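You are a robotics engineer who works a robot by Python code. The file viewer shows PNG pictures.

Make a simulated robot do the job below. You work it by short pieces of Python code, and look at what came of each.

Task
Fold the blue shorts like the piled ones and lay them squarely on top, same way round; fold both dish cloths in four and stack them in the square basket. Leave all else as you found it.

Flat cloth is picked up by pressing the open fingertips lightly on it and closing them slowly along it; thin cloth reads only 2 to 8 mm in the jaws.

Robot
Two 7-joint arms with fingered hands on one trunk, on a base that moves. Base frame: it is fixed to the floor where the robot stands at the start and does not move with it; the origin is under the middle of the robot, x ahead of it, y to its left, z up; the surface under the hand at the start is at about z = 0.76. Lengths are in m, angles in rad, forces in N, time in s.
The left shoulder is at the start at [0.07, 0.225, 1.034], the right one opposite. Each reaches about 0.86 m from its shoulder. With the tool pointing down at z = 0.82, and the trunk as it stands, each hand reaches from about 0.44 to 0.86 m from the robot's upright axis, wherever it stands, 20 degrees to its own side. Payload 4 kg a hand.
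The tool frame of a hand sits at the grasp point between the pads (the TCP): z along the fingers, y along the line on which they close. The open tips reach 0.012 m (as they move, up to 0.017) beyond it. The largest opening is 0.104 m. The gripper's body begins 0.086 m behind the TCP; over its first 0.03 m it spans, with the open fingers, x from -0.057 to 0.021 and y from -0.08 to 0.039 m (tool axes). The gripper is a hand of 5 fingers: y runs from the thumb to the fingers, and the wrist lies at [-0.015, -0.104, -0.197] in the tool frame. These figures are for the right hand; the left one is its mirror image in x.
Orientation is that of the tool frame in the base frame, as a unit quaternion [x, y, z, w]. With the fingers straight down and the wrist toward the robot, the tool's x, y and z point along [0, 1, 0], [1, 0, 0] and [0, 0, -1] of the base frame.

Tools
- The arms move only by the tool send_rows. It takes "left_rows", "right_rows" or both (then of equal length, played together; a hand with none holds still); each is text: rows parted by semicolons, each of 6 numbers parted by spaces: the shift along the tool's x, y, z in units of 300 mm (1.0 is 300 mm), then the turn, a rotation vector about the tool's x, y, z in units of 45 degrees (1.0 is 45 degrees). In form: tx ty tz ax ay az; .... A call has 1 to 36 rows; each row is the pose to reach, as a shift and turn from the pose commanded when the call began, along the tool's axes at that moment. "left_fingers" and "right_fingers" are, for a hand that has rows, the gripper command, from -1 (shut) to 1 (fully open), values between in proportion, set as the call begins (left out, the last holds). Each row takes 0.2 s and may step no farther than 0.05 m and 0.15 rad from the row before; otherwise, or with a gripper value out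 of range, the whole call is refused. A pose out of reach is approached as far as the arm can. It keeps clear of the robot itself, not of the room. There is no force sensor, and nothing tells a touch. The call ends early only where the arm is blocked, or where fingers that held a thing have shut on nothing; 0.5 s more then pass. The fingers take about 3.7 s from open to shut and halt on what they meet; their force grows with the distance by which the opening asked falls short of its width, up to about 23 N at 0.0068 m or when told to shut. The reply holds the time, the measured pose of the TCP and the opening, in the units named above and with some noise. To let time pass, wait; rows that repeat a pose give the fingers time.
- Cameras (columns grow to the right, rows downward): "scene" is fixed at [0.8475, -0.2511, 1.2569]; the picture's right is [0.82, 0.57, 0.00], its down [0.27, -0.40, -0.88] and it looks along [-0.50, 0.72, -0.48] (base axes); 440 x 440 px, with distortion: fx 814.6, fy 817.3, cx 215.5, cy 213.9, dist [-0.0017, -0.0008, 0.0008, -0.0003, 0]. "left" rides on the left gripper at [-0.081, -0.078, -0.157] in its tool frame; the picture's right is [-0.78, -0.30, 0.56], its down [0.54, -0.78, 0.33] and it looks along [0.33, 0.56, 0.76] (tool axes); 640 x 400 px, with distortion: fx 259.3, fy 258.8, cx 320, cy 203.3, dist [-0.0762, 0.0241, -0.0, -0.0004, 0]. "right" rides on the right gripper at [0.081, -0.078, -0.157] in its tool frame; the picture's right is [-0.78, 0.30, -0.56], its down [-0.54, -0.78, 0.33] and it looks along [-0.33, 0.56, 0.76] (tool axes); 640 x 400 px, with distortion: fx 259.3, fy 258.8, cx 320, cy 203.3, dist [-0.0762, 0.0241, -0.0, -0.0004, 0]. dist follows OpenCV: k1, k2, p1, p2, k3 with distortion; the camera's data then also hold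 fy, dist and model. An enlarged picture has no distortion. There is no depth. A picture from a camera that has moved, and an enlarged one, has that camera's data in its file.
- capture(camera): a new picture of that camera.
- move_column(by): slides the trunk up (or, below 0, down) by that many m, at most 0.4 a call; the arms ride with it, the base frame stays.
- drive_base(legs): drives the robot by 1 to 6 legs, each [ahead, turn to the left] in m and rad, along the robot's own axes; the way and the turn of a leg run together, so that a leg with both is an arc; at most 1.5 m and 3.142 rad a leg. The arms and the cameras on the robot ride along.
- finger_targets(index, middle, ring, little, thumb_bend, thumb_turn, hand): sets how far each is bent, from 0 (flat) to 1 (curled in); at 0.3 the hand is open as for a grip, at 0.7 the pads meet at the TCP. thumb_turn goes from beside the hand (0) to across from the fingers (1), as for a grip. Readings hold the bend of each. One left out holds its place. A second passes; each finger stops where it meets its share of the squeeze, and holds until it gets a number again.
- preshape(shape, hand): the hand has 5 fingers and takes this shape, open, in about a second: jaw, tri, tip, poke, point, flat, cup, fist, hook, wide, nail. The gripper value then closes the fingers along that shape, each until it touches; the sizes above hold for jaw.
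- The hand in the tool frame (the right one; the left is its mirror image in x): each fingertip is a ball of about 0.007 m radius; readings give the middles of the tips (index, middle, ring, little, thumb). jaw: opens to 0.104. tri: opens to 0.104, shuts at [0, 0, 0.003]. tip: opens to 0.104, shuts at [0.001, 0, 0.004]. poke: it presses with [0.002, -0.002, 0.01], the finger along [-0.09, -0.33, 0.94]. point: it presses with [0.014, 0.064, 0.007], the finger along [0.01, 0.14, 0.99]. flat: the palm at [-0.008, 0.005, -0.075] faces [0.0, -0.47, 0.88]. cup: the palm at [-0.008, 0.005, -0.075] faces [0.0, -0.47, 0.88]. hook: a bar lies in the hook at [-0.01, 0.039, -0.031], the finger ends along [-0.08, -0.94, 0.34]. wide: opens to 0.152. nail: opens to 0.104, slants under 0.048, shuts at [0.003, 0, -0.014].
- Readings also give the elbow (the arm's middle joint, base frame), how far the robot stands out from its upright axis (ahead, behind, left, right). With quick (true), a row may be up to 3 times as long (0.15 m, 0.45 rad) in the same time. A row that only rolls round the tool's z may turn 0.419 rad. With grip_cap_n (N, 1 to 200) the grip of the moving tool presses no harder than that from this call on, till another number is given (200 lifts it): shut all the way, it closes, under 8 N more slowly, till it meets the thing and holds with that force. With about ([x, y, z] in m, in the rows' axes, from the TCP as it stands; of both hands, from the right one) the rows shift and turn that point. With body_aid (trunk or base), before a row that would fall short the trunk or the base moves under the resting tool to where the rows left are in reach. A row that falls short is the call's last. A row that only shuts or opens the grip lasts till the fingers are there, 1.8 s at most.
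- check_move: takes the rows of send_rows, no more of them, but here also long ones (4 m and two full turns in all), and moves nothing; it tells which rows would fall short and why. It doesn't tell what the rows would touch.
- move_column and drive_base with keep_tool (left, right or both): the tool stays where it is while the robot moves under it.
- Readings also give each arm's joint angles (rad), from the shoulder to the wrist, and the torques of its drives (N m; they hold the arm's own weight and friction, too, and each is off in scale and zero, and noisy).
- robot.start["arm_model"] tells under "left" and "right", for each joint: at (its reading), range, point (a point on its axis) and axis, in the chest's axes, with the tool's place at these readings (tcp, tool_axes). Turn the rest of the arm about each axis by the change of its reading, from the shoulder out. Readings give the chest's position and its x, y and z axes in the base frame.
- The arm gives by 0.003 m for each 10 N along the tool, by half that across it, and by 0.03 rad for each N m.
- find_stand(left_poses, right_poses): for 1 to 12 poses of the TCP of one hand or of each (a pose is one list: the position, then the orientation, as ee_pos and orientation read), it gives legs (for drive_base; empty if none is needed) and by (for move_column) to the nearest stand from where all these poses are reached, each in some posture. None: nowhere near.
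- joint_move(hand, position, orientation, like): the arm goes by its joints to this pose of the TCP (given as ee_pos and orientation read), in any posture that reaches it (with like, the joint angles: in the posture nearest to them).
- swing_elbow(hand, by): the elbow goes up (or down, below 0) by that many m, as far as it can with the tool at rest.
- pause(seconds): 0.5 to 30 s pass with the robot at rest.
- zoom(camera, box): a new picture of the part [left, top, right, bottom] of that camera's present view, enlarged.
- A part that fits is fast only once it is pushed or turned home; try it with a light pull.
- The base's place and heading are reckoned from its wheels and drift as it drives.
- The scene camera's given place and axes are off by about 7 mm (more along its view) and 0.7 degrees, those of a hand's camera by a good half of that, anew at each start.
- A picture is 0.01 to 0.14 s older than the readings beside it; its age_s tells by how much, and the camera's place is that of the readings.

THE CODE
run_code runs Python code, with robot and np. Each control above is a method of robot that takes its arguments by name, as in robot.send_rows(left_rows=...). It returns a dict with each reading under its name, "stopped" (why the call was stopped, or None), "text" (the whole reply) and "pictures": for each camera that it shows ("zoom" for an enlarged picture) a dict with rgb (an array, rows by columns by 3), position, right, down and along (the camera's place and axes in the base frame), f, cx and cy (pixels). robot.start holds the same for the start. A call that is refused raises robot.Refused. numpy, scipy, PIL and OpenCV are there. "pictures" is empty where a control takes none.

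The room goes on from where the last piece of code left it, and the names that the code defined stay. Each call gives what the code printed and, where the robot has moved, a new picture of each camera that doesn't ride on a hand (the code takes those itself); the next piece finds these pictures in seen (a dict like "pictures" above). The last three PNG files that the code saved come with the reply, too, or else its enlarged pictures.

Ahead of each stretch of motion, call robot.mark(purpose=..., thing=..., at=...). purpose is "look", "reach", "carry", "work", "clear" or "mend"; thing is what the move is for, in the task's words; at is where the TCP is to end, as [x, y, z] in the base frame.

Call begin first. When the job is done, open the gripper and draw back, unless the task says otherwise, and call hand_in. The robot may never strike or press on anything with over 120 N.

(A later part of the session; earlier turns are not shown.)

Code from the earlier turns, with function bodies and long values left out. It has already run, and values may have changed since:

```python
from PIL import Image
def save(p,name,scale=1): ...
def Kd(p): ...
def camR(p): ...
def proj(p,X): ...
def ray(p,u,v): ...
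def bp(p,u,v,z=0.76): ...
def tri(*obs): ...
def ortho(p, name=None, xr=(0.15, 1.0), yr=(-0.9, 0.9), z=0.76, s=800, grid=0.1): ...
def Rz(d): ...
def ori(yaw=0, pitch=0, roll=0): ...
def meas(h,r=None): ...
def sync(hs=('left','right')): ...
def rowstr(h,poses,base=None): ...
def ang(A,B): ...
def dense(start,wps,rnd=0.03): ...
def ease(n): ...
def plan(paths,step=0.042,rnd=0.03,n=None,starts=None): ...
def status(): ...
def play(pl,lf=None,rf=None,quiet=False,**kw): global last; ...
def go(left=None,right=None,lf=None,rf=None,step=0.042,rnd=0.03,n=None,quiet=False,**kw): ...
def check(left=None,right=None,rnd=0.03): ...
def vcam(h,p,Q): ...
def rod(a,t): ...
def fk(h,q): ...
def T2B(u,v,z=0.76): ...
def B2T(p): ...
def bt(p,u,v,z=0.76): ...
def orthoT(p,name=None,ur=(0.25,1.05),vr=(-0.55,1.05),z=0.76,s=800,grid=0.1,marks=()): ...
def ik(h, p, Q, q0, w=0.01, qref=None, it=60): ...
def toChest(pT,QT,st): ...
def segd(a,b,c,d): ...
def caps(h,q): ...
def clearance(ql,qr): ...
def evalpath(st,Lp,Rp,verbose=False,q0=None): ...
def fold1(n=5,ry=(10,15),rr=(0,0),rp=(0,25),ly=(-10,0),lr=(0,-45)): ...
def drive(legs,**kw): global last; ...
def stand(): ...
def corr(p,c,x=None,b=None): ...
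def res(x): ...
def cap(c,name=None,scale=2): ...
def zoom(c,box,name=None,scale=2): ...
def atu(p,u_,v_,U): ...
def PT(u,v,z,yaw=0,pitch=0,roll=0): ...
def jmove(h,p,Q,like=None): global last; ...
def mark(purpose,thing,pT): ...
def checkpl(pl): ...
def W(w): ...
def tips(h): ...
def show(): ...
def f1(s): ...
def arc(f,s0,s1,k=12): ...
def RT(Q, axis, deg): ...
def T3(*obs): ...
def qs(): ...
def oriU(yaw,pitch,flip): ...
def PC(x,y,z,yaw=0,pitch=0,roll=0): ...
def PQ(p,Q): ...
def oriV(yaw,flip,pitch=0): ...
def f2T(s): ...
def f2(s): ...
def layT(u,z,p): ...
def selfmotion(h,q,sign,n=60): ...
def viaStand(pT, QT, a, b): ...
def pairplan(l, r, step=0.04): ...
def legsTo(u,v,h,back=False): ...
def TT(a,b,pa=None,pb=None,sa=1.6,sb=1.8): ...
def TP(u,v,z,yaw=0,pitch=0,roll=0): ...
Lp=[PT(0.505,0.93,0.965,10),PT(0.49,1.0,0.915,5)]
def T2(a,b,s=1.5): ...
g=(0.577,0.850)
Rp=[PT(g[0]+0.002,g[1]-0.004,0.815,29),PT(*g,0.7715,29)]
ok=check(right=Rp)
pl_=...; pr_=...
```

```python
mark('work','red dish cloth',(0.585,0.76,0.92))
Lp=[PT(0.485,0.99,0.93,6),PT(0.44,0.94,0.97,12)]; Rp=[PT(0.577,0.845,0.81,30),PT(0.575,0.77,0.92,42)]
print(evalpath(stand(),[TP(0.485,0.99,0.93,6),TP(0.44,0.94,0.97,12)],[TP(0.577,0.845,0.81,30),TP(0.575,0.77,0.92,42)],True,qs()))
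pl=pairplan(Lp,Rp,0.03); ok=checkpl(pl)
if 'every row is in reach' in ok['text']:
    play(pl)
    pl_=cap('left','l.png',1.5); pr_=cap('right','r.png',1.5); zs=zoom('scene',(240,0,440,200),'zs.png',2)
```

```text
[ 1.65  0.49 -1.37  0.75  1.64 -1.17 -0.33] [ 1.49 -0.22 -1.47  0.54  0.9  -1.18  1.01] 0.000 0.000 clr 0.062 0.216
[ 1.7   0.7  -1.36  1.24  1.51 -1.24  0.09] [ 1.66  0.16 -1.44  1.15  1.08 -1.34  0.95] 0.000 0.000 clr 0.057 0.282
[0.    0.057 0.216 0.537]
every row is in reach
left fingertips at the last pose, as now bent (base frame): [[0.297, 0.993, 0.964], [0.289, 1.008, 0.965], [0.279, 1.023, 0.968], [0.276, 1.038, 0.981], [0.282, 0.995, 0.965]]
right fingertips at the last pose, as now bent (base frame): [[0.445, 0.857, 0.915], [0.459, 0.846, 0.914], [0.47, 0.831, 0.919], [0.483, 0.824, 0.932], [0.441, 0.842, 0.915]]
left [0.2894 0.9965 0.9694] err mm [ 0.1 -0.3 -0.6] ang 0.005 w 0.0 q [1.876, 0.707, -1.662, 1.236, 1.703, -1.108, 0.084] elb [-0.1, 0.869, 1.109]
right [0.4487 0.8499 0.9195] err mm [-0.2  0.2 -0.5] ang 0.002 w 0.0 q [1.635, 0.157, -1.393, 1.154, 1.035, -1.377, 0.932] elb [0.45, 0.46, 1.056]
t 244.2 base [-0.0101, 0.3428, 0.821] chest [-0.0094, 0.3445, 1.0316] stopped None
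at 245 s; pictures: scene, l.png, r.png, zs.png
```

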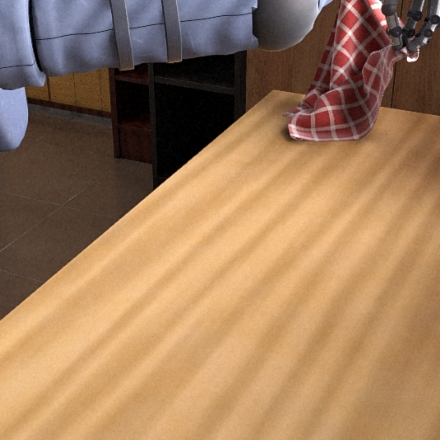

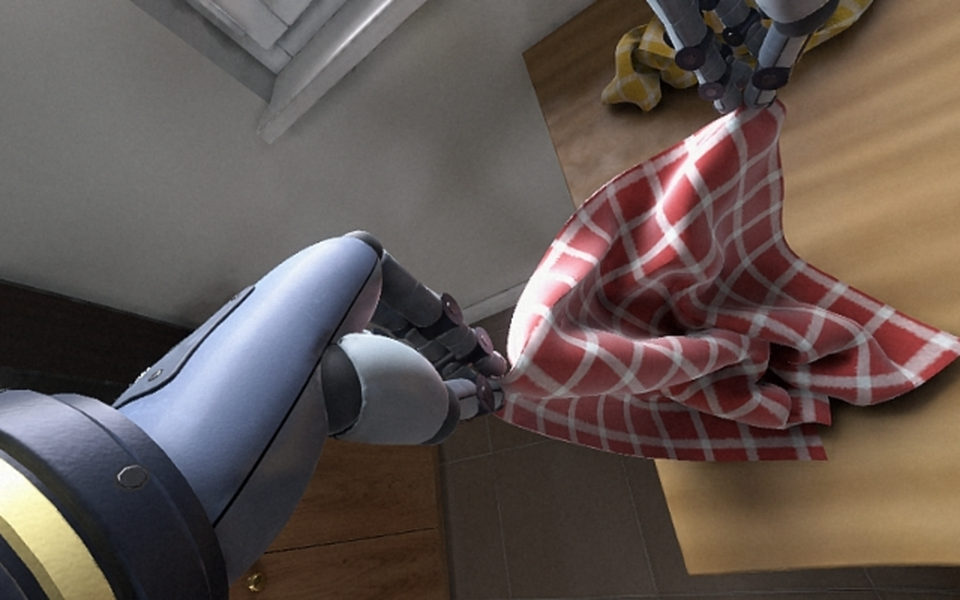

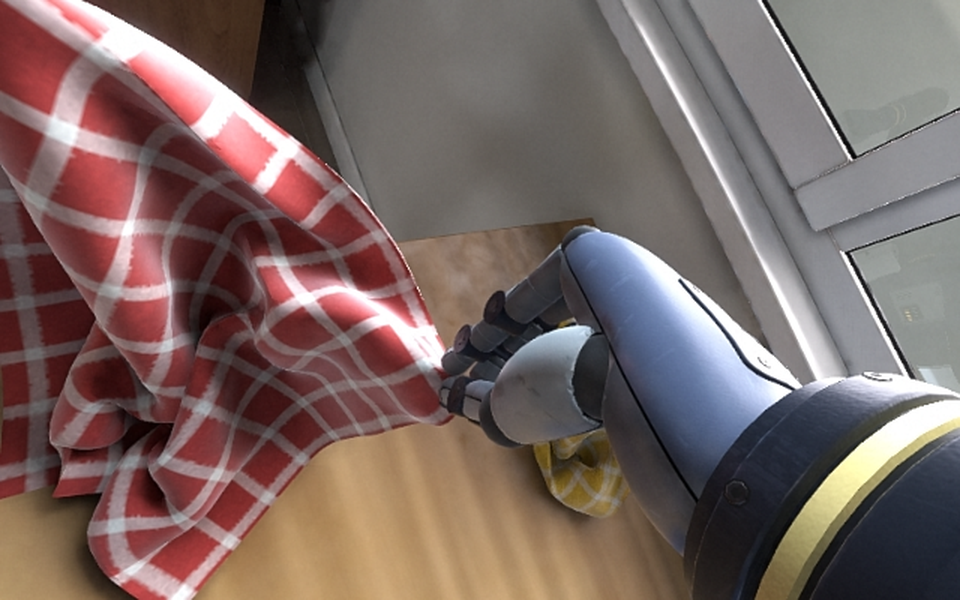

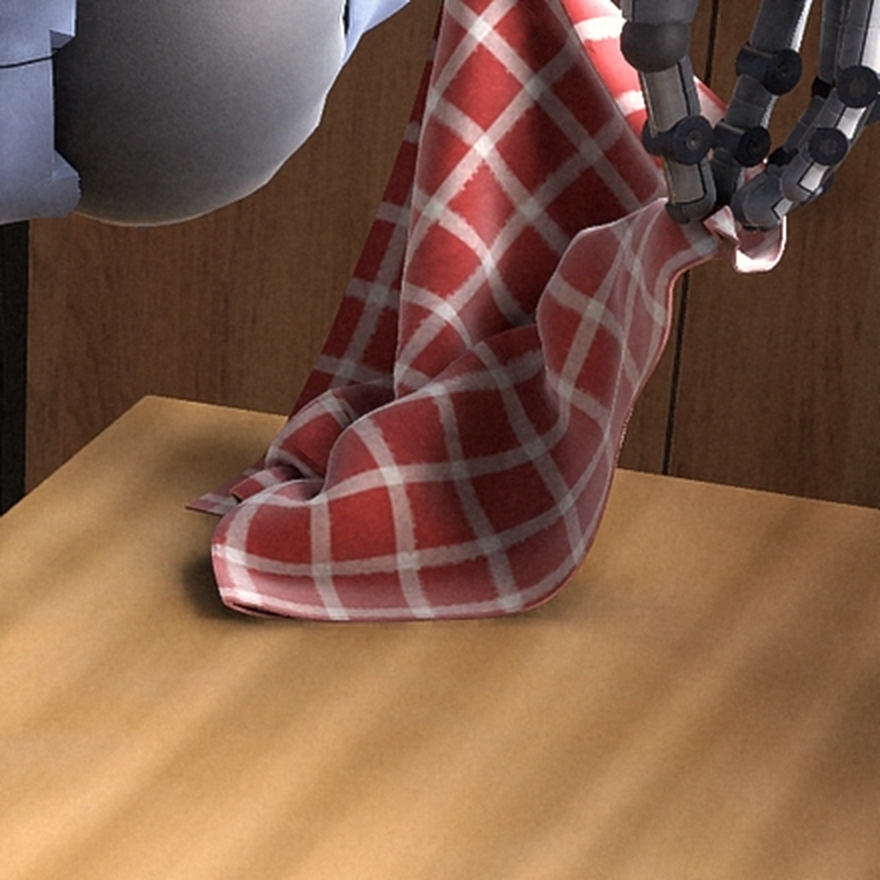

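```python
def pair(cu,cv,z,h,sep,inw=15,pitch=0,f=PT):
    n=np.array([-np.sin(np.radians(h)),np.cos(np.radians(h))])*sep/2
    Q=lambda y: Rz(h)@oriV(y,pitch)
    mk=(lambda p,Q_: PQ(p,Q_)) if f is PT else (lambda p,Q_:(np.array(p),Q_))
    return mk((cu+n[0],cv+n[1],z),Q(-inw)),mk((cu-n[0],cv-n[1],z),Q(inw))
print(np.round(oriV(0,20),2),np.round(ori(0,20,0),2))
print([ (j['range']) for j in robot.start['arm_model']['left']['joints']] if 'joints' in robot.start['arm_model']['left'] else robot.start['arm_model']['left'])
a=pair(0.505,0.78,1.03,38,0.24,15,8,TP); b=pair(0.51,0.705,1.125,38,0.26,15,15,TP)
print(evalpath(stand(),[a[0],b[0]],[a[1],b[1]],True,qs()))
a=pair(0.505,0.78,1.03,38,0.24,15,8); b=pair(0.51,0.705,1.125,38,0.26,15,15)
pl=pairplan([a[0],b[0]],[a[1],b[1]],0.035); ok=checkpl(pl)
if 'every row is in reach' in ok['text']:
    mark('work','red dish cloth',(0.51,0.705,1.125))
    play(pl)
    pl_=cap('left','l.png',1.5); pr_=cap('right','r.png',1.5); zs=zoom('scene',(220,0,440,220),'zs.png',2)
```

```text
[[ 0.    0.94  0.34]
 [ 1.    0.    0.  ]
 [ 0.    0.34 -0.94]] [[ 0.    0.94  0.34]
 [ 1.    0.    0.  ]
 [ 0.    0.34 -0.94]]
{'at': [0.02321, 1.26257, 0.72518, 2.29092, 1.43204, -1.7928, 0.51051], 'range': [[-1.15192, 2.96706], [-0.40143, 2.56563], [-2.56563, 2.56563], [0.03491, 2.51327], [-2.86234, 2.86234], [-2.00713, 2.00713], [-3.00197, 3.00197]], 'point': [[0.0698, 0.1548, 0.0001], [0.0698, 0.2248, 0.0001], [0.0706, 0.3192, -0.0299], [0.0869, 0.5433, -0.0869], [0.1509, 0.5129, -0.0147], [0.2661, 0.4123, 0.1304], [0.2992, 0.4124, 0.0865]], 'axis': [[0.0, -1.0, -0.0002], [0.9997, 0.0, 0.0234], [-0.0071, -0.9529, 0.3031], [0.6798, -0.2269, -0.6974], [-0.5466, 0.4772, -0.6881], [-0.3902, -0.8722, -0.2949], [-0.6024, -0.0004, 0.7982]], 'slides': [False, False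, False, False, False, False, False], 'tcp': [0.3707, 0.3974, -0.0668], 'tool_axes': [[0.0002, 1.0, 0.0006], [1.0, -0.0002, 0.0008], [0.0008, 0.0006, -1.0]]}
[ 1.93  0.76 -1.53  1.6   1.37 -1.22  0.62] [ 1.84  0.47 -1.4   1.52  1.21 -1.36  0.81] 0.000 0.000 clr 0.064 0.300
[ 2.09  0.68 -1.45  1.67  1.36 -1.35  0.76] [ 2.05  0.68 -1.4   1.67  1.33 -1.38  0.75] 0.000 0.000 clr 0.084 0.293
[0.    0.064 0.293 1.524]
every row is in reach
left fingertips at the last pose, as now bent (base frame): [[0.309, 0.863, 1.121], [0.298, 0.876, 1.122], [0.285, 0.888, 1.126], [0.276, 0.899, 1.14], [0.294, 0.862, 1.119]]
right fingertips at the last pose, as now bent (base frame): [[0.485, 0.694, 1.121], [0.502, 0.687, 1.122], [0.513, 0.673, 1.126], [0.525, 0.666, 1.14], [0.484, 0.679, 1.118]]
left [0.2994 0.8642 1.1245] err mm [-0.5 -0.  -0.5] ang 0.003 w 0.0 q [2.225, 0.684, -1.646, 1.67, 1.45, -1.236, 0.782] elb [-0.121, 0.837, 1.195]
right [0.4896 0.6867 1.1248] err mm [-0.1  0.1 -0.2] ang 0.005 w 0.0 q [1.878, 0.639, -1.159, 1.67, 1.213, -1.527, 0.705] elb [0.514, 0.308, 1.123]
t 247.3 base [-0.0101, 0.3428, 0.821] chest [-0.0094, 0.3443, 1.0323] stopped None
at 249 s; pictures: scene, l.png, r.png, zs.png
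```

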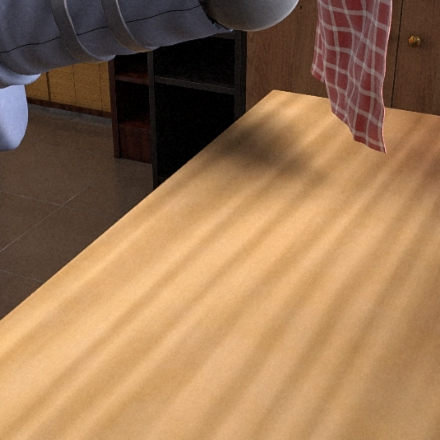

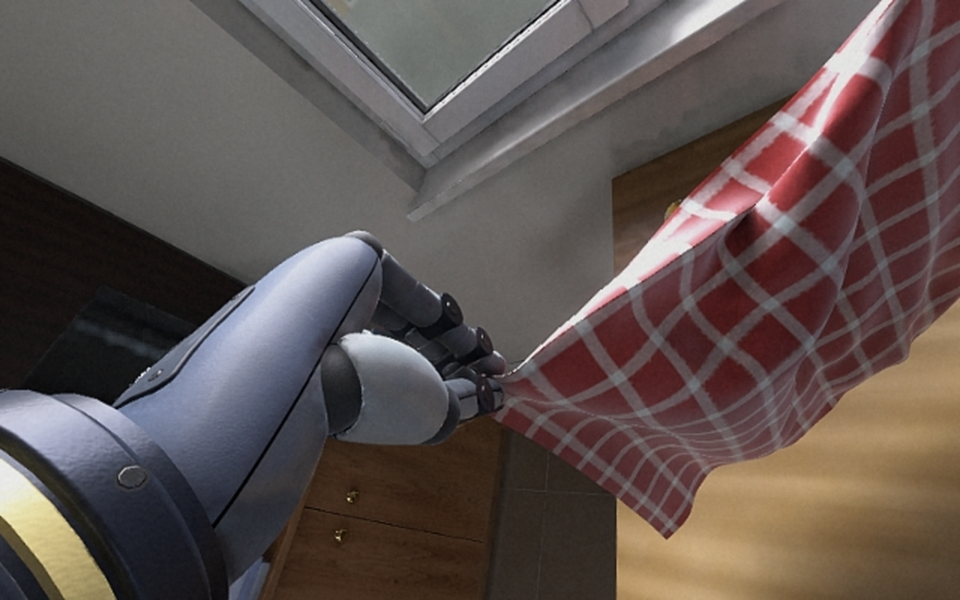

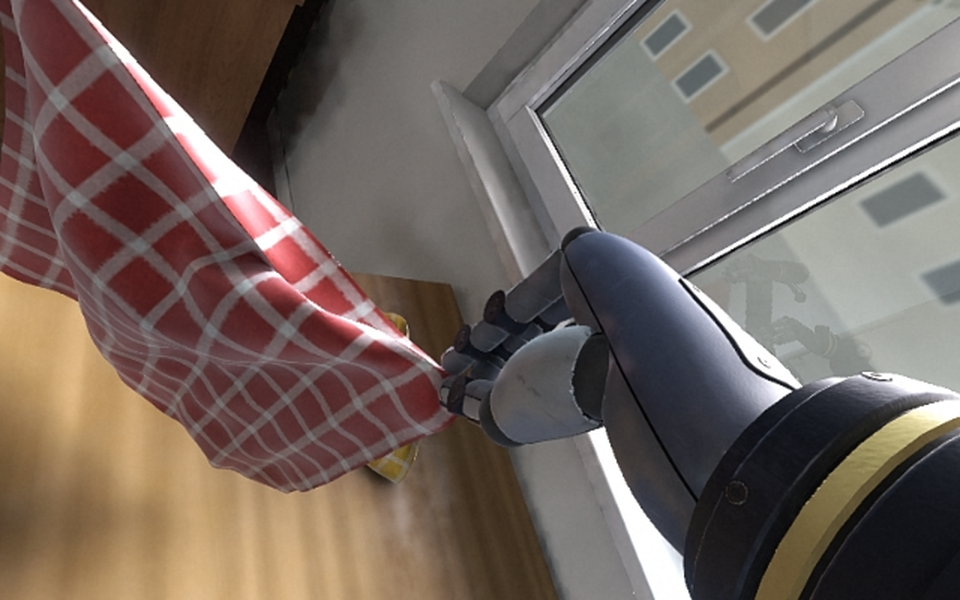

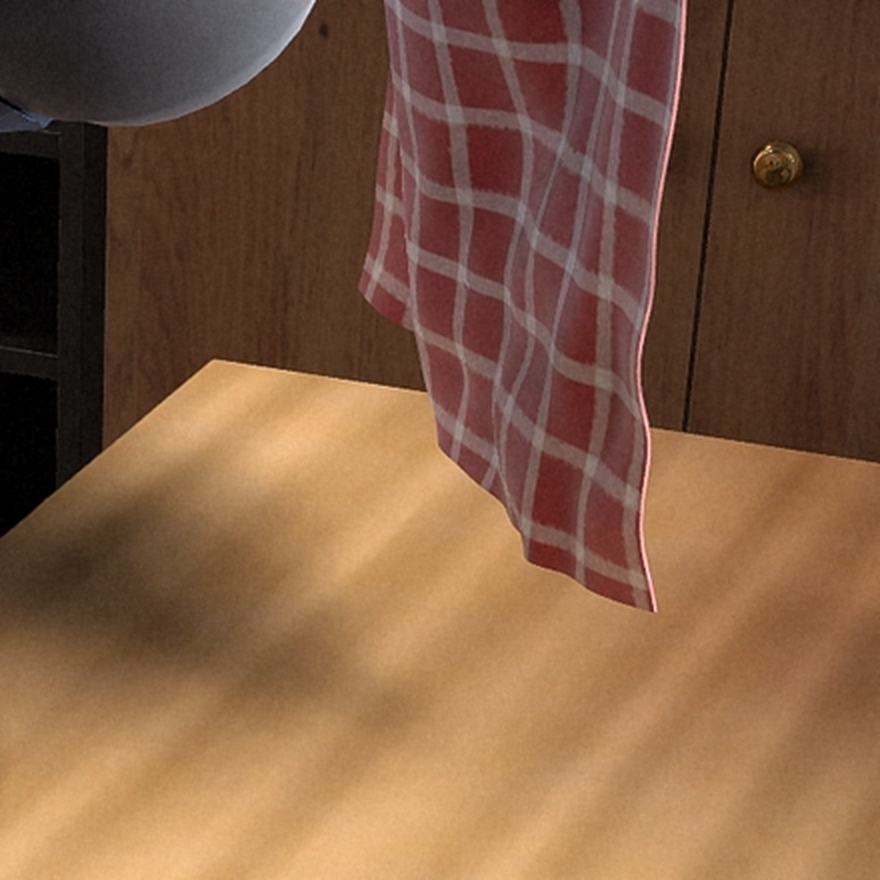

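```python
print('D',T3((pl_,668/1.5,538/1.5),(zs,360/2,290/2)),'C',T3((pr_,285/1.5,492/1.5),(zs,655/2,611/2)))
zl=zoom('left',(300,0,640,380),'zl.png',2); zr=zoom('right',(0,0,340,380),'zr.png',2)
```

```text
D (array([0.4006, 0.832 , 0.8268]), np.float64(0.0154)) C (array([0.6003, 0.5928, 0.8234]), np.float64(0.001))
at 250 s; pictures: zl.png, zr.png
```

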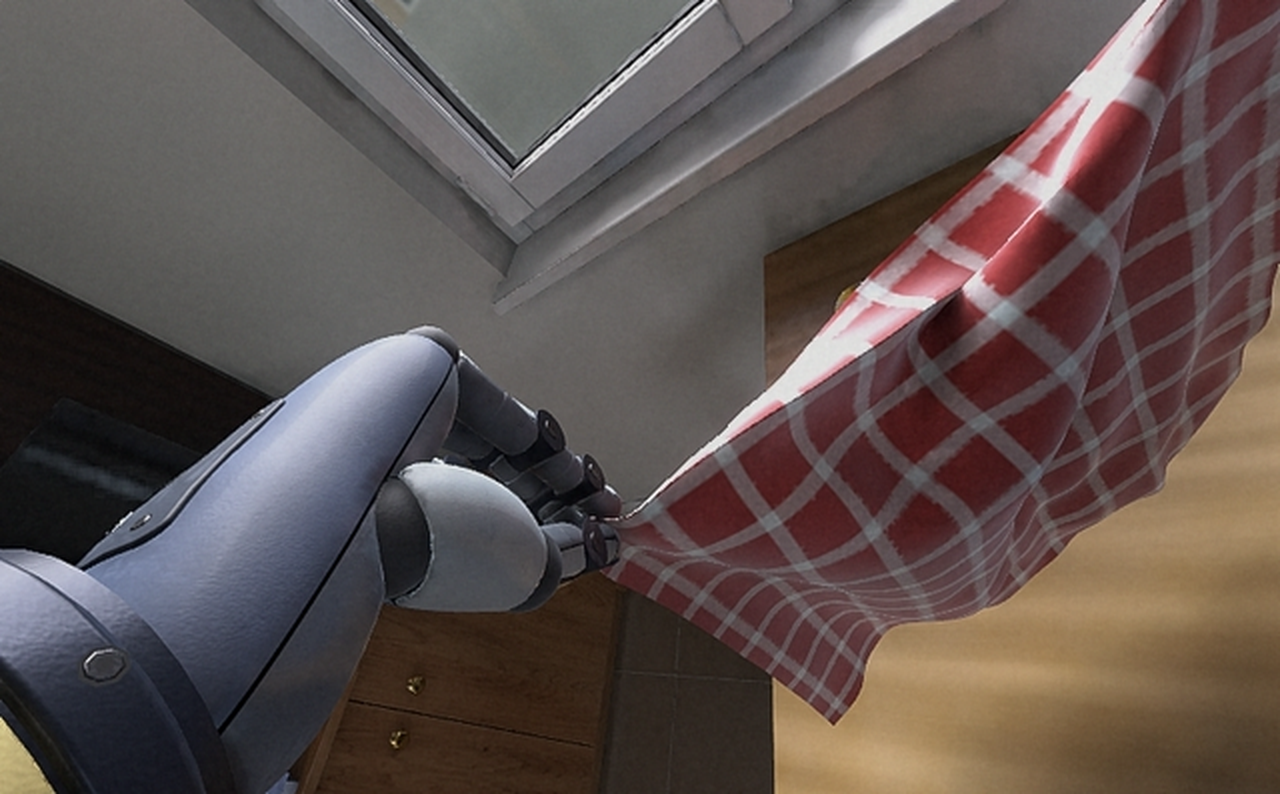

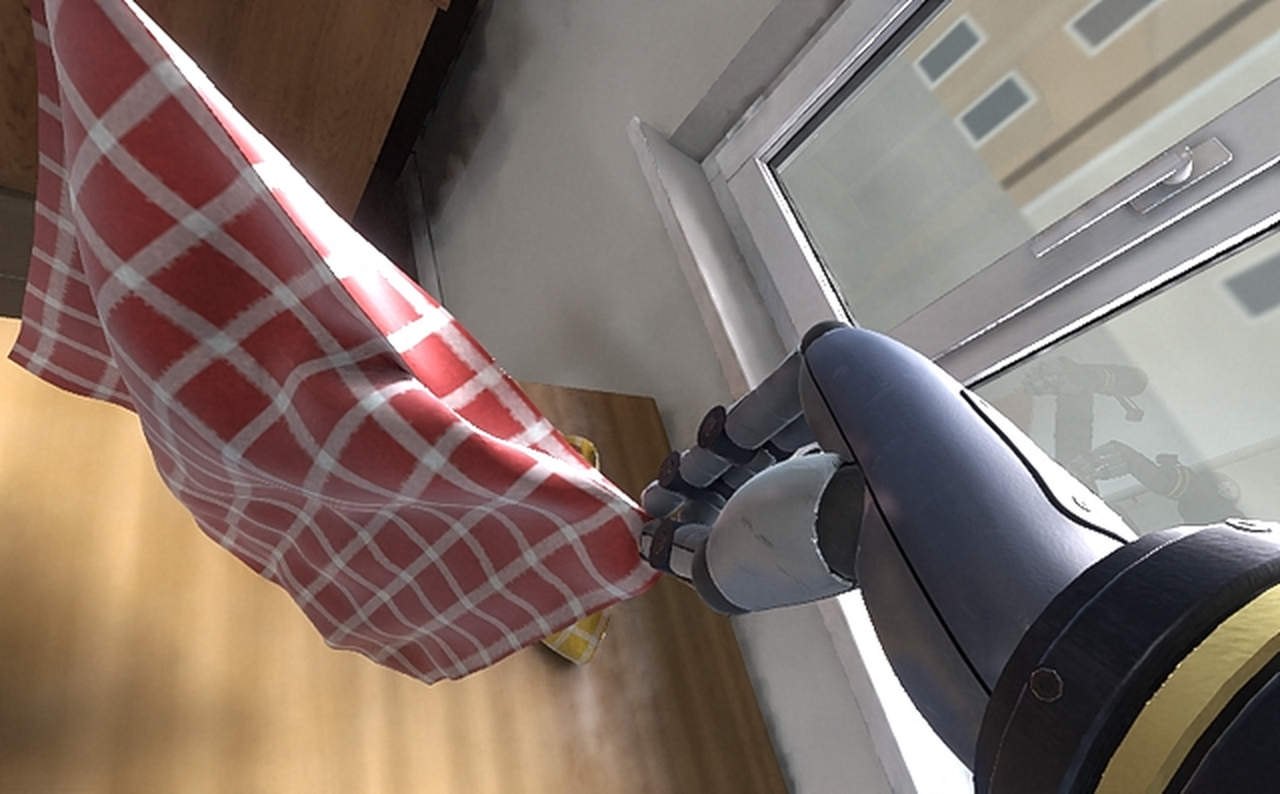

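```python
def fold2path(cu,cv,h,f=TP,sep=0.13,inw=35,L=0.128,pe=25,k=5):
    e=np.array([np.cos(np.radians(h)),np.sin(np.radians(h))]); o=[]
    for a in np.linspace(0,180,k):
        c=np.array([cu,cv])+e*L*np.cos(np.radians(a)); z=0.775+L*0.9*np.sin(np.radians(a))+0.012*a/180
        o.append(pair(c[0],c[1],z,h,sep,inw,pe*a/180,f))
    return [a for a,b in o],[b for a,b in o]
import time; t0=time.time()
for psi in (30,45,60):
  for x in (0.58,0.63):
    for y in (-0.08,0.0,0.08):
        Lp,Rp=fold2path(x,y,psi); print(psi,x,y,evalpath((0,0,0,0),Lp,Rp))
print(time.time()-t0)
```

```text
30 0.58 -0.08 [0.    0.027 0.095 0.531]
30 0.58 0.0 [0.    0.027 0.077 0.265]
30 0.58 0.08 [0.017 0.024 0.082 0.171]
30 0.63 -0.08 [ 0.055 -0.005  0.142  0.065]
30 0.63 0.0 [0.044 0.015 0.127 0.065]
30 0.63 0.08 [0.063 0.025 0.131 0.125]
45 0.58 -0.08 [0.008 0.021 0.135 0.125]
45 0.58 0.0 [0.022 0.016 0.11  0.168]
45 0.58 0.08 [0.049 0.007 0.093 0.065]
45 0.63 -0.08 [0.055 0.003 0.166 0.126]
45 0.63 0.0 [0.49  0.    0.156 0.065]
45 0.63 0.08 [0.089 0.014 0.143 0.281]
60 0.58 -0.08 [ 0.084 -0.014  0.162  0.065]
60 0.58 0.0 [0.041 0.002 0.154 0.129]
60 0.58 0.08 [ 0.376 -0.018  0.142  0.065]
60 0.63 -0.08 [ 0.074 -0.01   0.179  0.28 ]
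60 0.63 0.0 [ 0.082 -0.004  0.181  0.065]
60 0.63 0.08 [0.105 0.001 0.183 0.065]
2.5375730991363525
at 250 s; pictures: none, as the robot has not moved
```

```python
mark('carry','red dish cloth',(0.63,0.34,1.125))
drive([[0,np.radians(-38)]])
st=stand(); cv=st[1]-0.14
def lay1(cv,u0,f=PT,sep=0.275,Lh=0.30):
    zt=0.764
    w=[(u0+0.055,zt+Lh+0.02,25),(u0+0.03,zt+Lh-0.012,25),(u0-0.03,zt+Lh-0.035,22),(u0-0.10,zt+Lh-0.095,18),(u0-0.175,zt+Lh-0.165,12)]
    o=[pair(u,cv,z,0,sep,15,p,f) for u,z,p in w]
    return [a for a,b in o],[b for a,b in o]
u0=0.745
print(evalpath(st,*lay1(cv,u0,TP),True,qs()))
pl=pairplan(*lay1(cv,u0),0.03); ok=checkpl(pl)
pl_=cap('left','l.png',1.5); pr_=cap('right','r.png',1.5)
```

```text
left [0.5572 0.5584 1.1244] err mm [0. 0. 0.] ang 0.000 w 0.0 q [2.224, 0.682, -1.644, 1.669, 1.45, -1.236, 0.78] elb [0.211, 0.799, 1.1941]
right [0.5941 0.3009 1.1243] err mm [0. 0. 0.] ang 0.000 w 0.0 q [1.876, 0.639, -1.157, 1.67, 1.213, -1.527, 0.705] elb [0.377, -0.011, 1.123]
t 252.4 base [-0.0125, 0.3477, 0.144] chest [-0.0093, 0.3447, 1.0323] stopped None
stand (np.float64(0.0441), np.float64(0.342), np.float64(-0.65), np.float64(-0.0012))
[ 1.9   0.18 -1.52  1.03  1.06 -1.02  0.72] [ 1.67  0.66 -1.08  1.15  1.13 -1.06  0.14] 0.000 0.000 clr 0.099 0.271
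[ 1.81  0.26 -1.46  1.24  0.91 -1.1   0.83] [ 1.59  0.77 -1.09  1.35  1.09 -1.05  0.25] 0.000 0.000 clr 0.099 0.289
[ 1.8   0.35 -1.45  1.51  0.9  -1.24  0.97] [ 1.55  0.91 -1.08  1.61  1.1  -1.12  0.38] 0.000 0.000 clr 0.099 0.286
[ 1.76  0.43 -1.51  1.8   0.88 -1.34  1.18] [ 1.43  1.1  -1.1   1.91  1.09 -1.13  0.53] 0.000 0.000 clr 0.099 0.253
[ 1.73  0.46 -1.61  2.04  0.87 -1.4   1.4 ] [ 1.3   1.27 -1.13  2.16  1.07 -1.1   0.66] 0.000 0.000 clr 0.099 0.200
[0.    0.099 0.2   1.031]
every row is in reach
left fingertips at the last pose, as now bent (base frame): [[0.517, 0.417, 0.895], [0.516, 0.434, 0.896], [0.513, 0.451, 0.899], [0.514, 0.465, 0.913], [0.505, 0.425, 0.894]]
right fingertips at the last pose, as now bent (base frame): [[0.554, 0.159, 0.895], [0.563, 0.144, 0.895], [0.563, 0.126, 0.9], [0.569, 0.113, 0.913], [0.544, 0.147, 0.893]]
at 253 s; pictures: scene, l.png, r.png
```

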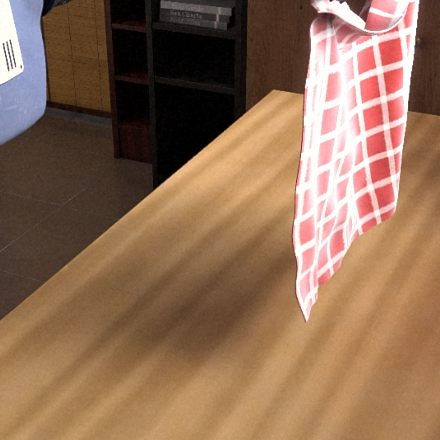

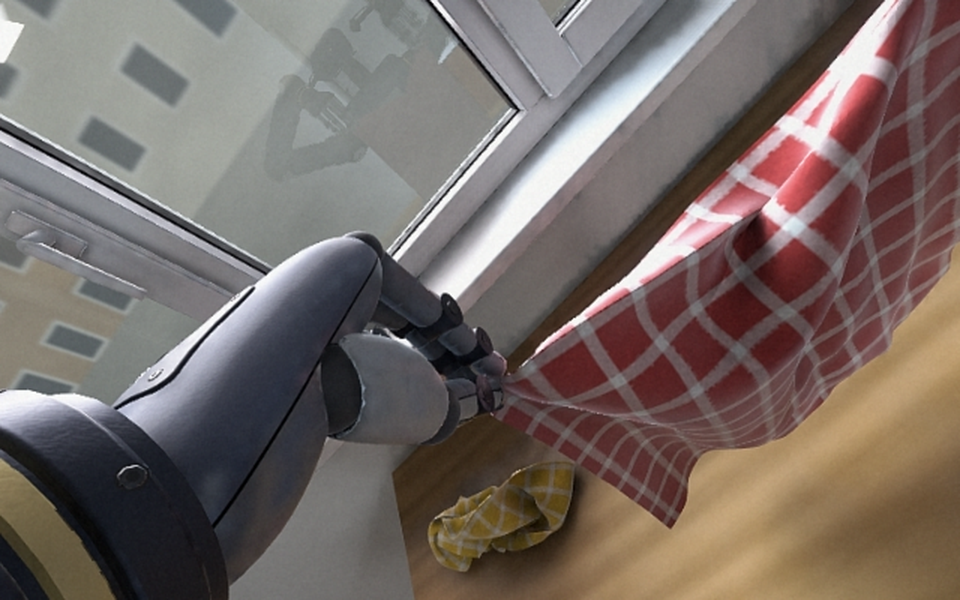

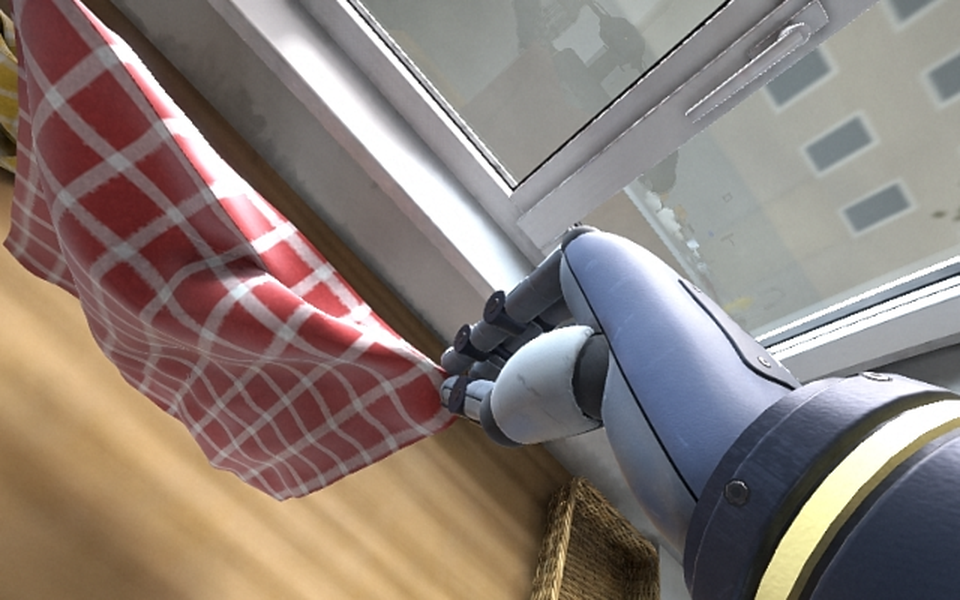

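```python
mark('work','red dish cloth',(u0-0.175,cv,0.90))
play(pl)
pl_=cap('left','l.png',1.5); pr_=cap('right','r.png',1.5)
a=orthoT(pl_,None,(0.45,0.9),(-0.05,0.45),0.765,1200,0.05); b=orthoT(pr_,None,(0.45,0.9),(-0.05,0.45),0.765,1200,0.05)
I=Image.new('RGB',(1200,540)); I.paste(a,(0,0)); I.paste(b,(600,0)); I.save('o.png')
```

```text
left [0.5104 0.423  0.8986] err mm [-0.2 -0.6 -0.4] ang 0.003 w 0.0 q [1.936, 0.429, -1.826, 2.039, 0.948, -1.246, 1.525] elb [0.296, 0.738, 1.137]
right [0.5531 0.1514 0.8989] err mm [-0.1 -0.5 -0.1] ang 0.005 w 0.0 q [1.361, 1.281, -1.194, 2.159, 1.077, -1.08, 0.675] elb [0.248, -0.16, 1.016]
t 257.6 base [-0.0125, 0.3477, 0.144] chest [-0.0092, 0.3441, 1.032] stopped None
at 258 s; pictures: scene, l.png, r.png, o.png
```

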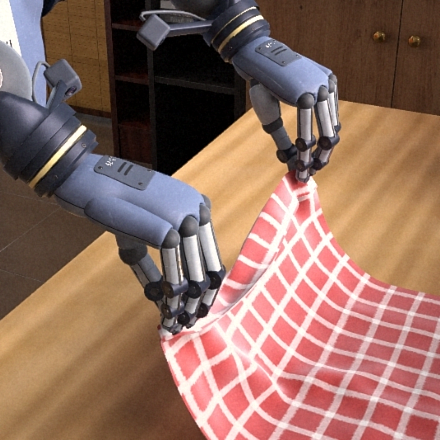

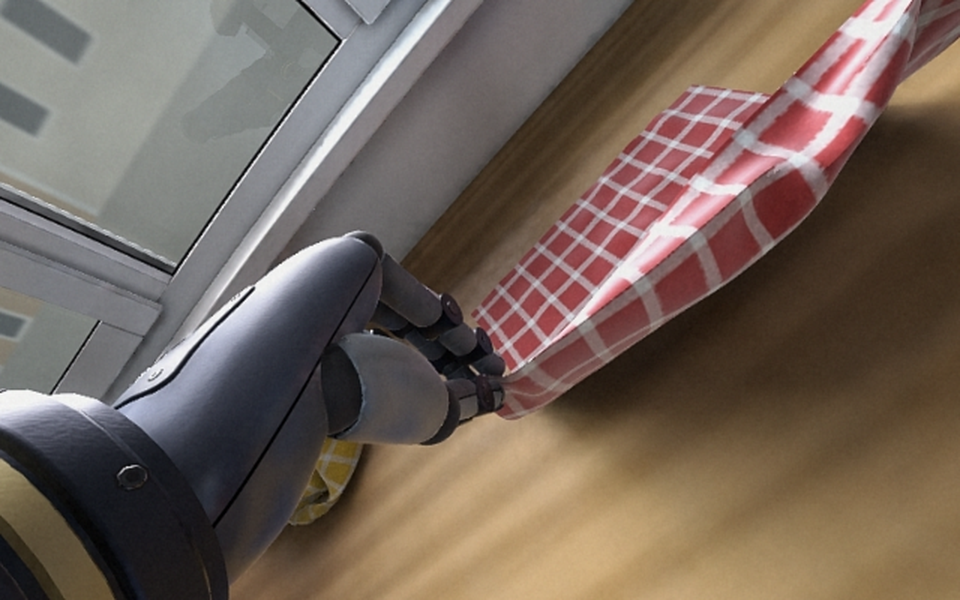

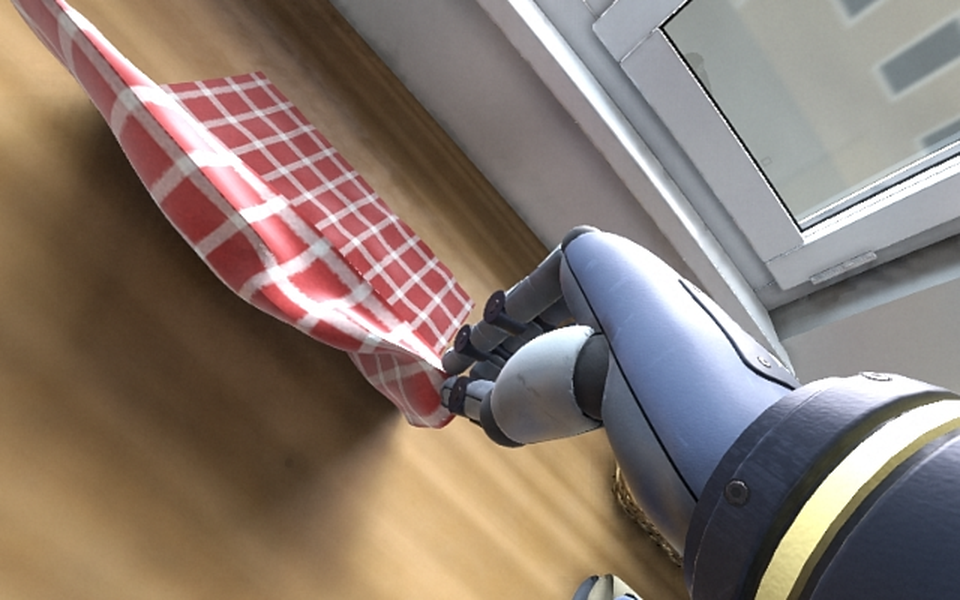

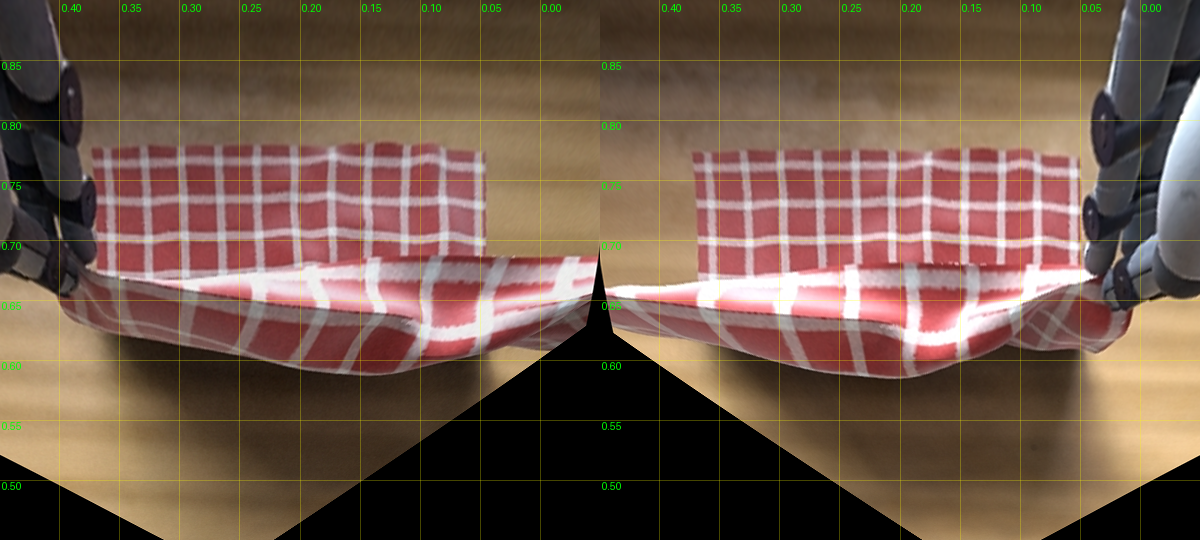

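```python
print(T3((pl_,690/1.5,85/1.5),(pr_,474/1.5,306/1.5)),bt(pr_,263/1.5,71/1.5,0.766),bt(pl_,472/1.5,313/1.5,0.766))
w=[(0.62,0.204,0.893,0.278,8),(0.675,0.208,0.868,0.282,3),(0.718,0.212,0.83,0.285,-3),(0.737,0.2135,0.80,0.287,-5),(0.738,0.2135,0.79,0.287,-5)]
o=[pair(u,v,z,0,s,15,p) for u,v,z,s,p in w]
pl=pairplan([a for a,b in o],[b for a,b in o],0.025); ok=checkpl(pl)
if 'every row is in reach' in ok['text']:
    mark('work','red dish cloth',(0.738,0.2135,0.79))
    play(pl)
    pl_=cap('left','l.png',1.5); pr_=cap('right','r.png',1.5)
    a=orthoT(pl_,None,(0.5,0.9),(-0.05,0.45),0.77,1200,0.05); b=orthoT(pr_,None,(0.5,0.9),(-0.05,0.45),0.77,1200,0.05)
    I=Image.new('RGB',(1200,480)); I.paste(a,(0,0)); I.paste(b,(600,0)); I.save('o.png')
```

```text
(array([0.7697, 0.0485, 0.7643]), np.float64(0.0029)) [0.7746 0.3712 0.766 ] [0.7734 0.3709 0.766 ]
every row is in reach
left fingertips at the last pose, as now bent (base frame): [[0.678, 0.46, 0.784], [0.678, 0.477, 0.785], [0.676, 0.494, 0.788], [0.681, 0.509, 0.801], [0.666, 0.468, 0.786]]
right fingertips at the last pose, as now bent (base frame): [[0.718, 0.191, 0.786], [0.727, 0.175, 0.784], [0.728, 0.157, 0.789], [0.738, 0.145, 0.8], [0.708, 0.179, 0.787]]
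left [0.6739 0.4665 0.7895] err mm [ 0.  -0.4 -0.5] ang 0.004 w 0.0 q [1.63, 0.218, -1.819, 1.084, 1.374, -0.934, 0.747] elb [0.342, 0.676, 1.047]
right [0.7183 0.183  0.7894] err mm [ 0.  -0.3 -0.6] ang 0.006 w 0.0 q [1.361, 0.707, -1.311, 1.18, 1.292, -1.061, 0.201] elb [0.378, -0.028, 0.982]
t 260.5 base [-0.0125, 0.3477, 0.144] chest [-0.0093, 0.344, 1.0319] stopped None
at 261 s; pictures: scene, l.png, r.png, o.png
```

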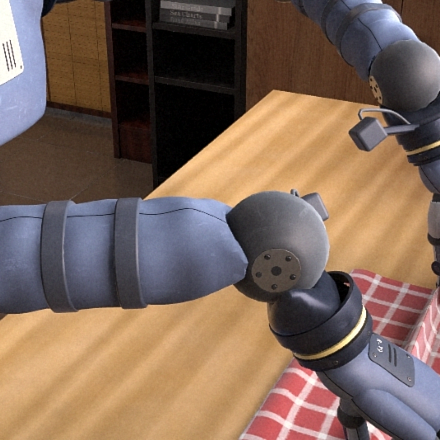

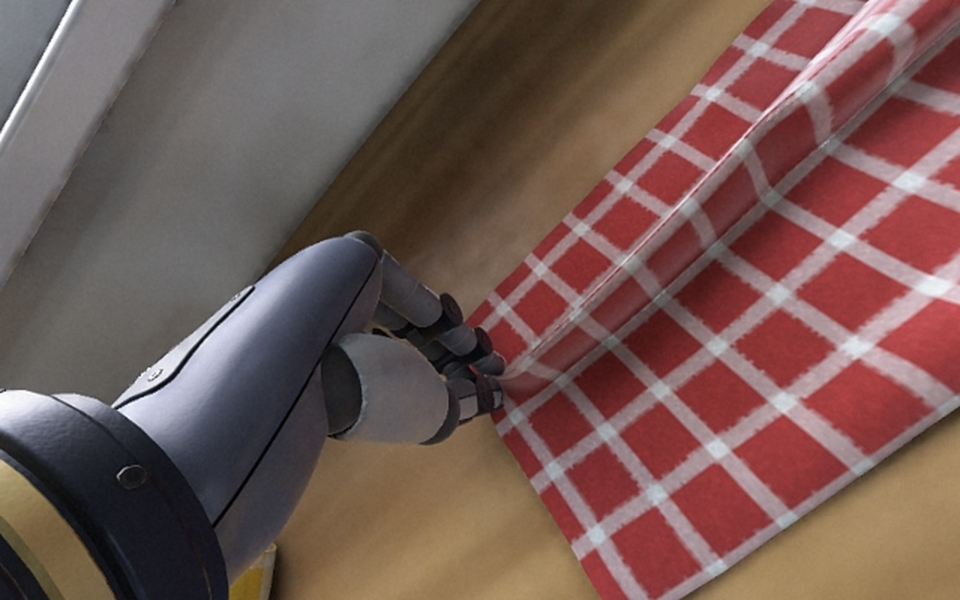

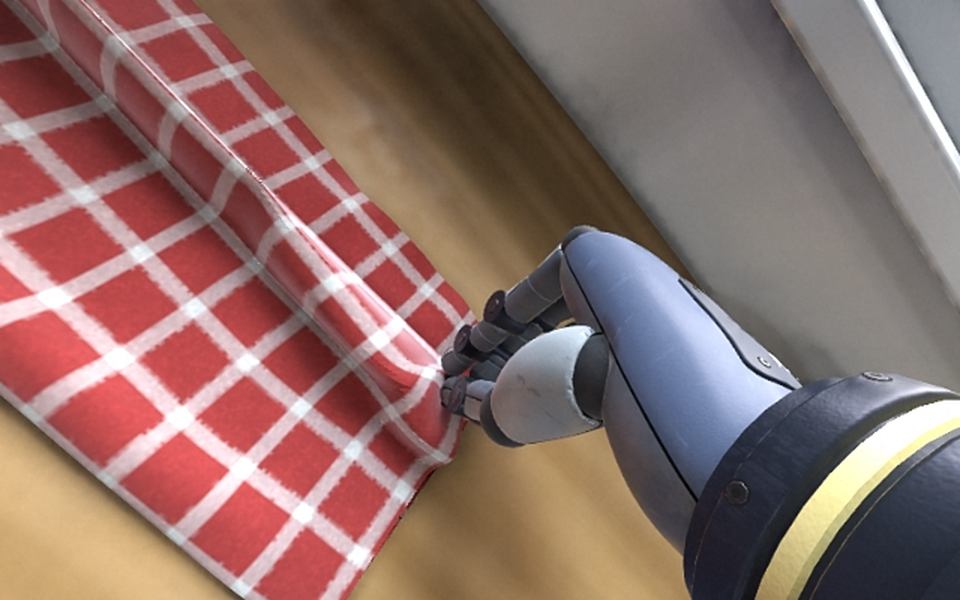

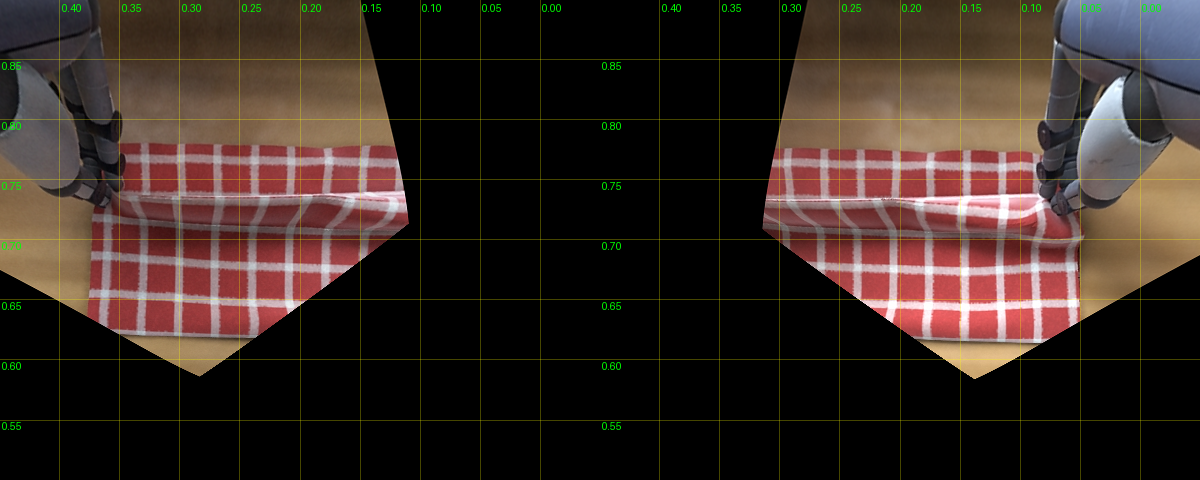

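```python
mark('clear','red dish cloth',(0.752,0.2135,0.789))
o=pair(0.750,0.2135,0.788,0,0.287,15,-3)
go(left=[o[0]],right=[o[1]],lf=W(0.04),rf=W(0.04),n=6)
pl_=cap('left','l.png',1.5); pr_=cap('right','r.png',1.5)
```

```text
left [0.6854 0.4686 0.788 ] err mm [-0.3 -0.1  0. ] ang 0.003 w 0.0396 q [1.62, 0.206, -1.817, 1.049, 1.351, -0.906, 0.738] elb [0.343, 0.672, 1.043]
right [0.7297 0.1853 0.7881] err mm [-0.4  0.1  0.1] ang 0.008 w 0.0406 q [1.358, 0.682, -1.306, 1.136, 1.285, -1.035, 0.18] elb [0.3811, -0.021, 0.98]
t 262.1 base [-0.0125, 0.3477, 0.144] chest [-0.0092, 0.344, 1.0319] stopped None
at 262 s; pictures: scene, l.png, r.png
```

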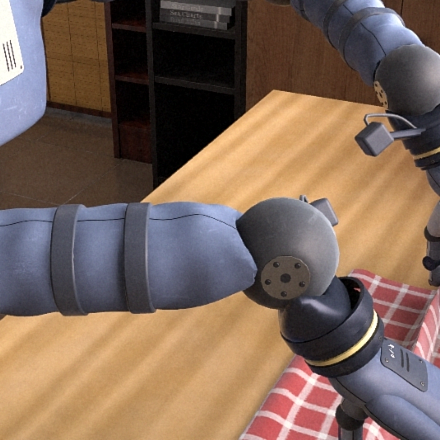

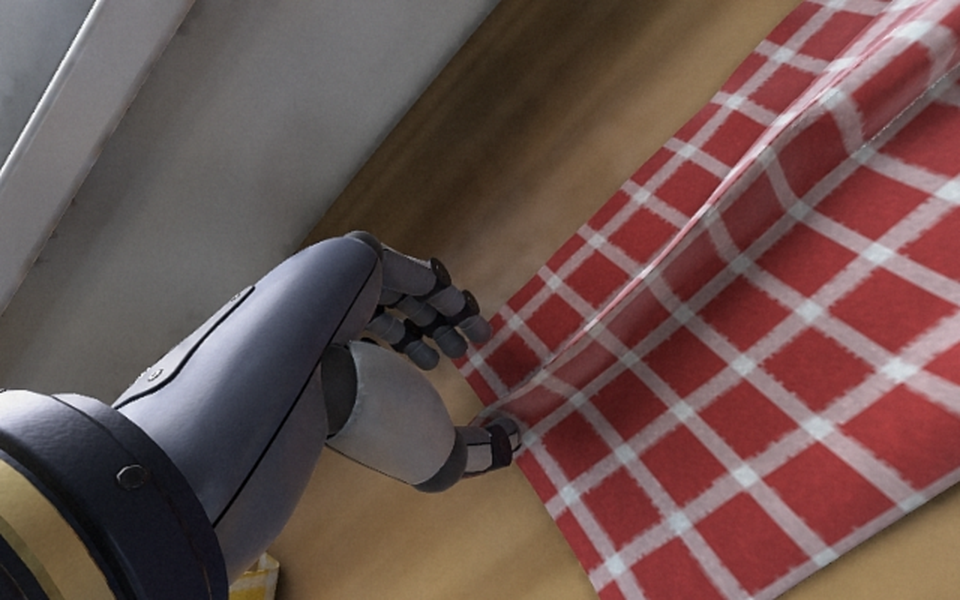

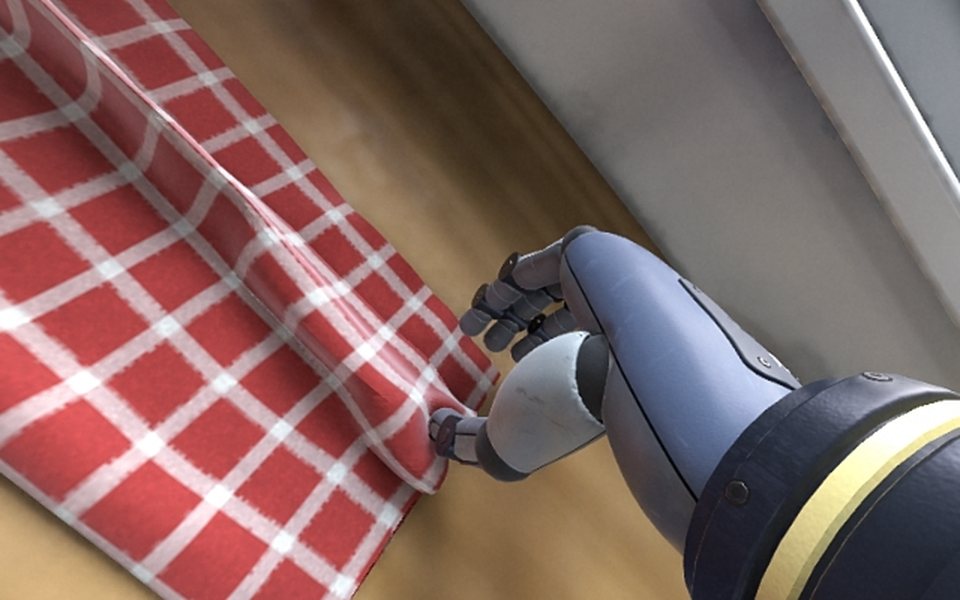

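```python
zl=zoom('left',(280,0,640,320),'zl.png',2); zr=zoom('right',(60,40,380,360),'zr.png',2)
a=orthoT(pl_,None,(0.55,0.85),(0.0,0.4),0.77,1500,0.05); b=orthoT(pr_,None,(0.55,0.85),(0.0,0.4),0.77,1500,0.05)
I=Image.new('RGB',(1200,450)); I.paste(a,(0,0)); I.paste(b,(600,0)); I.save('o.png')
print(B2T(pl_['position']),B2T(pr_['position']))
```

```text
[0.6621 0.2973 0.9489] [0.6609 0.1257 0.9502]
at 262 s; pictures: zl.png, zr.png, o.png
```

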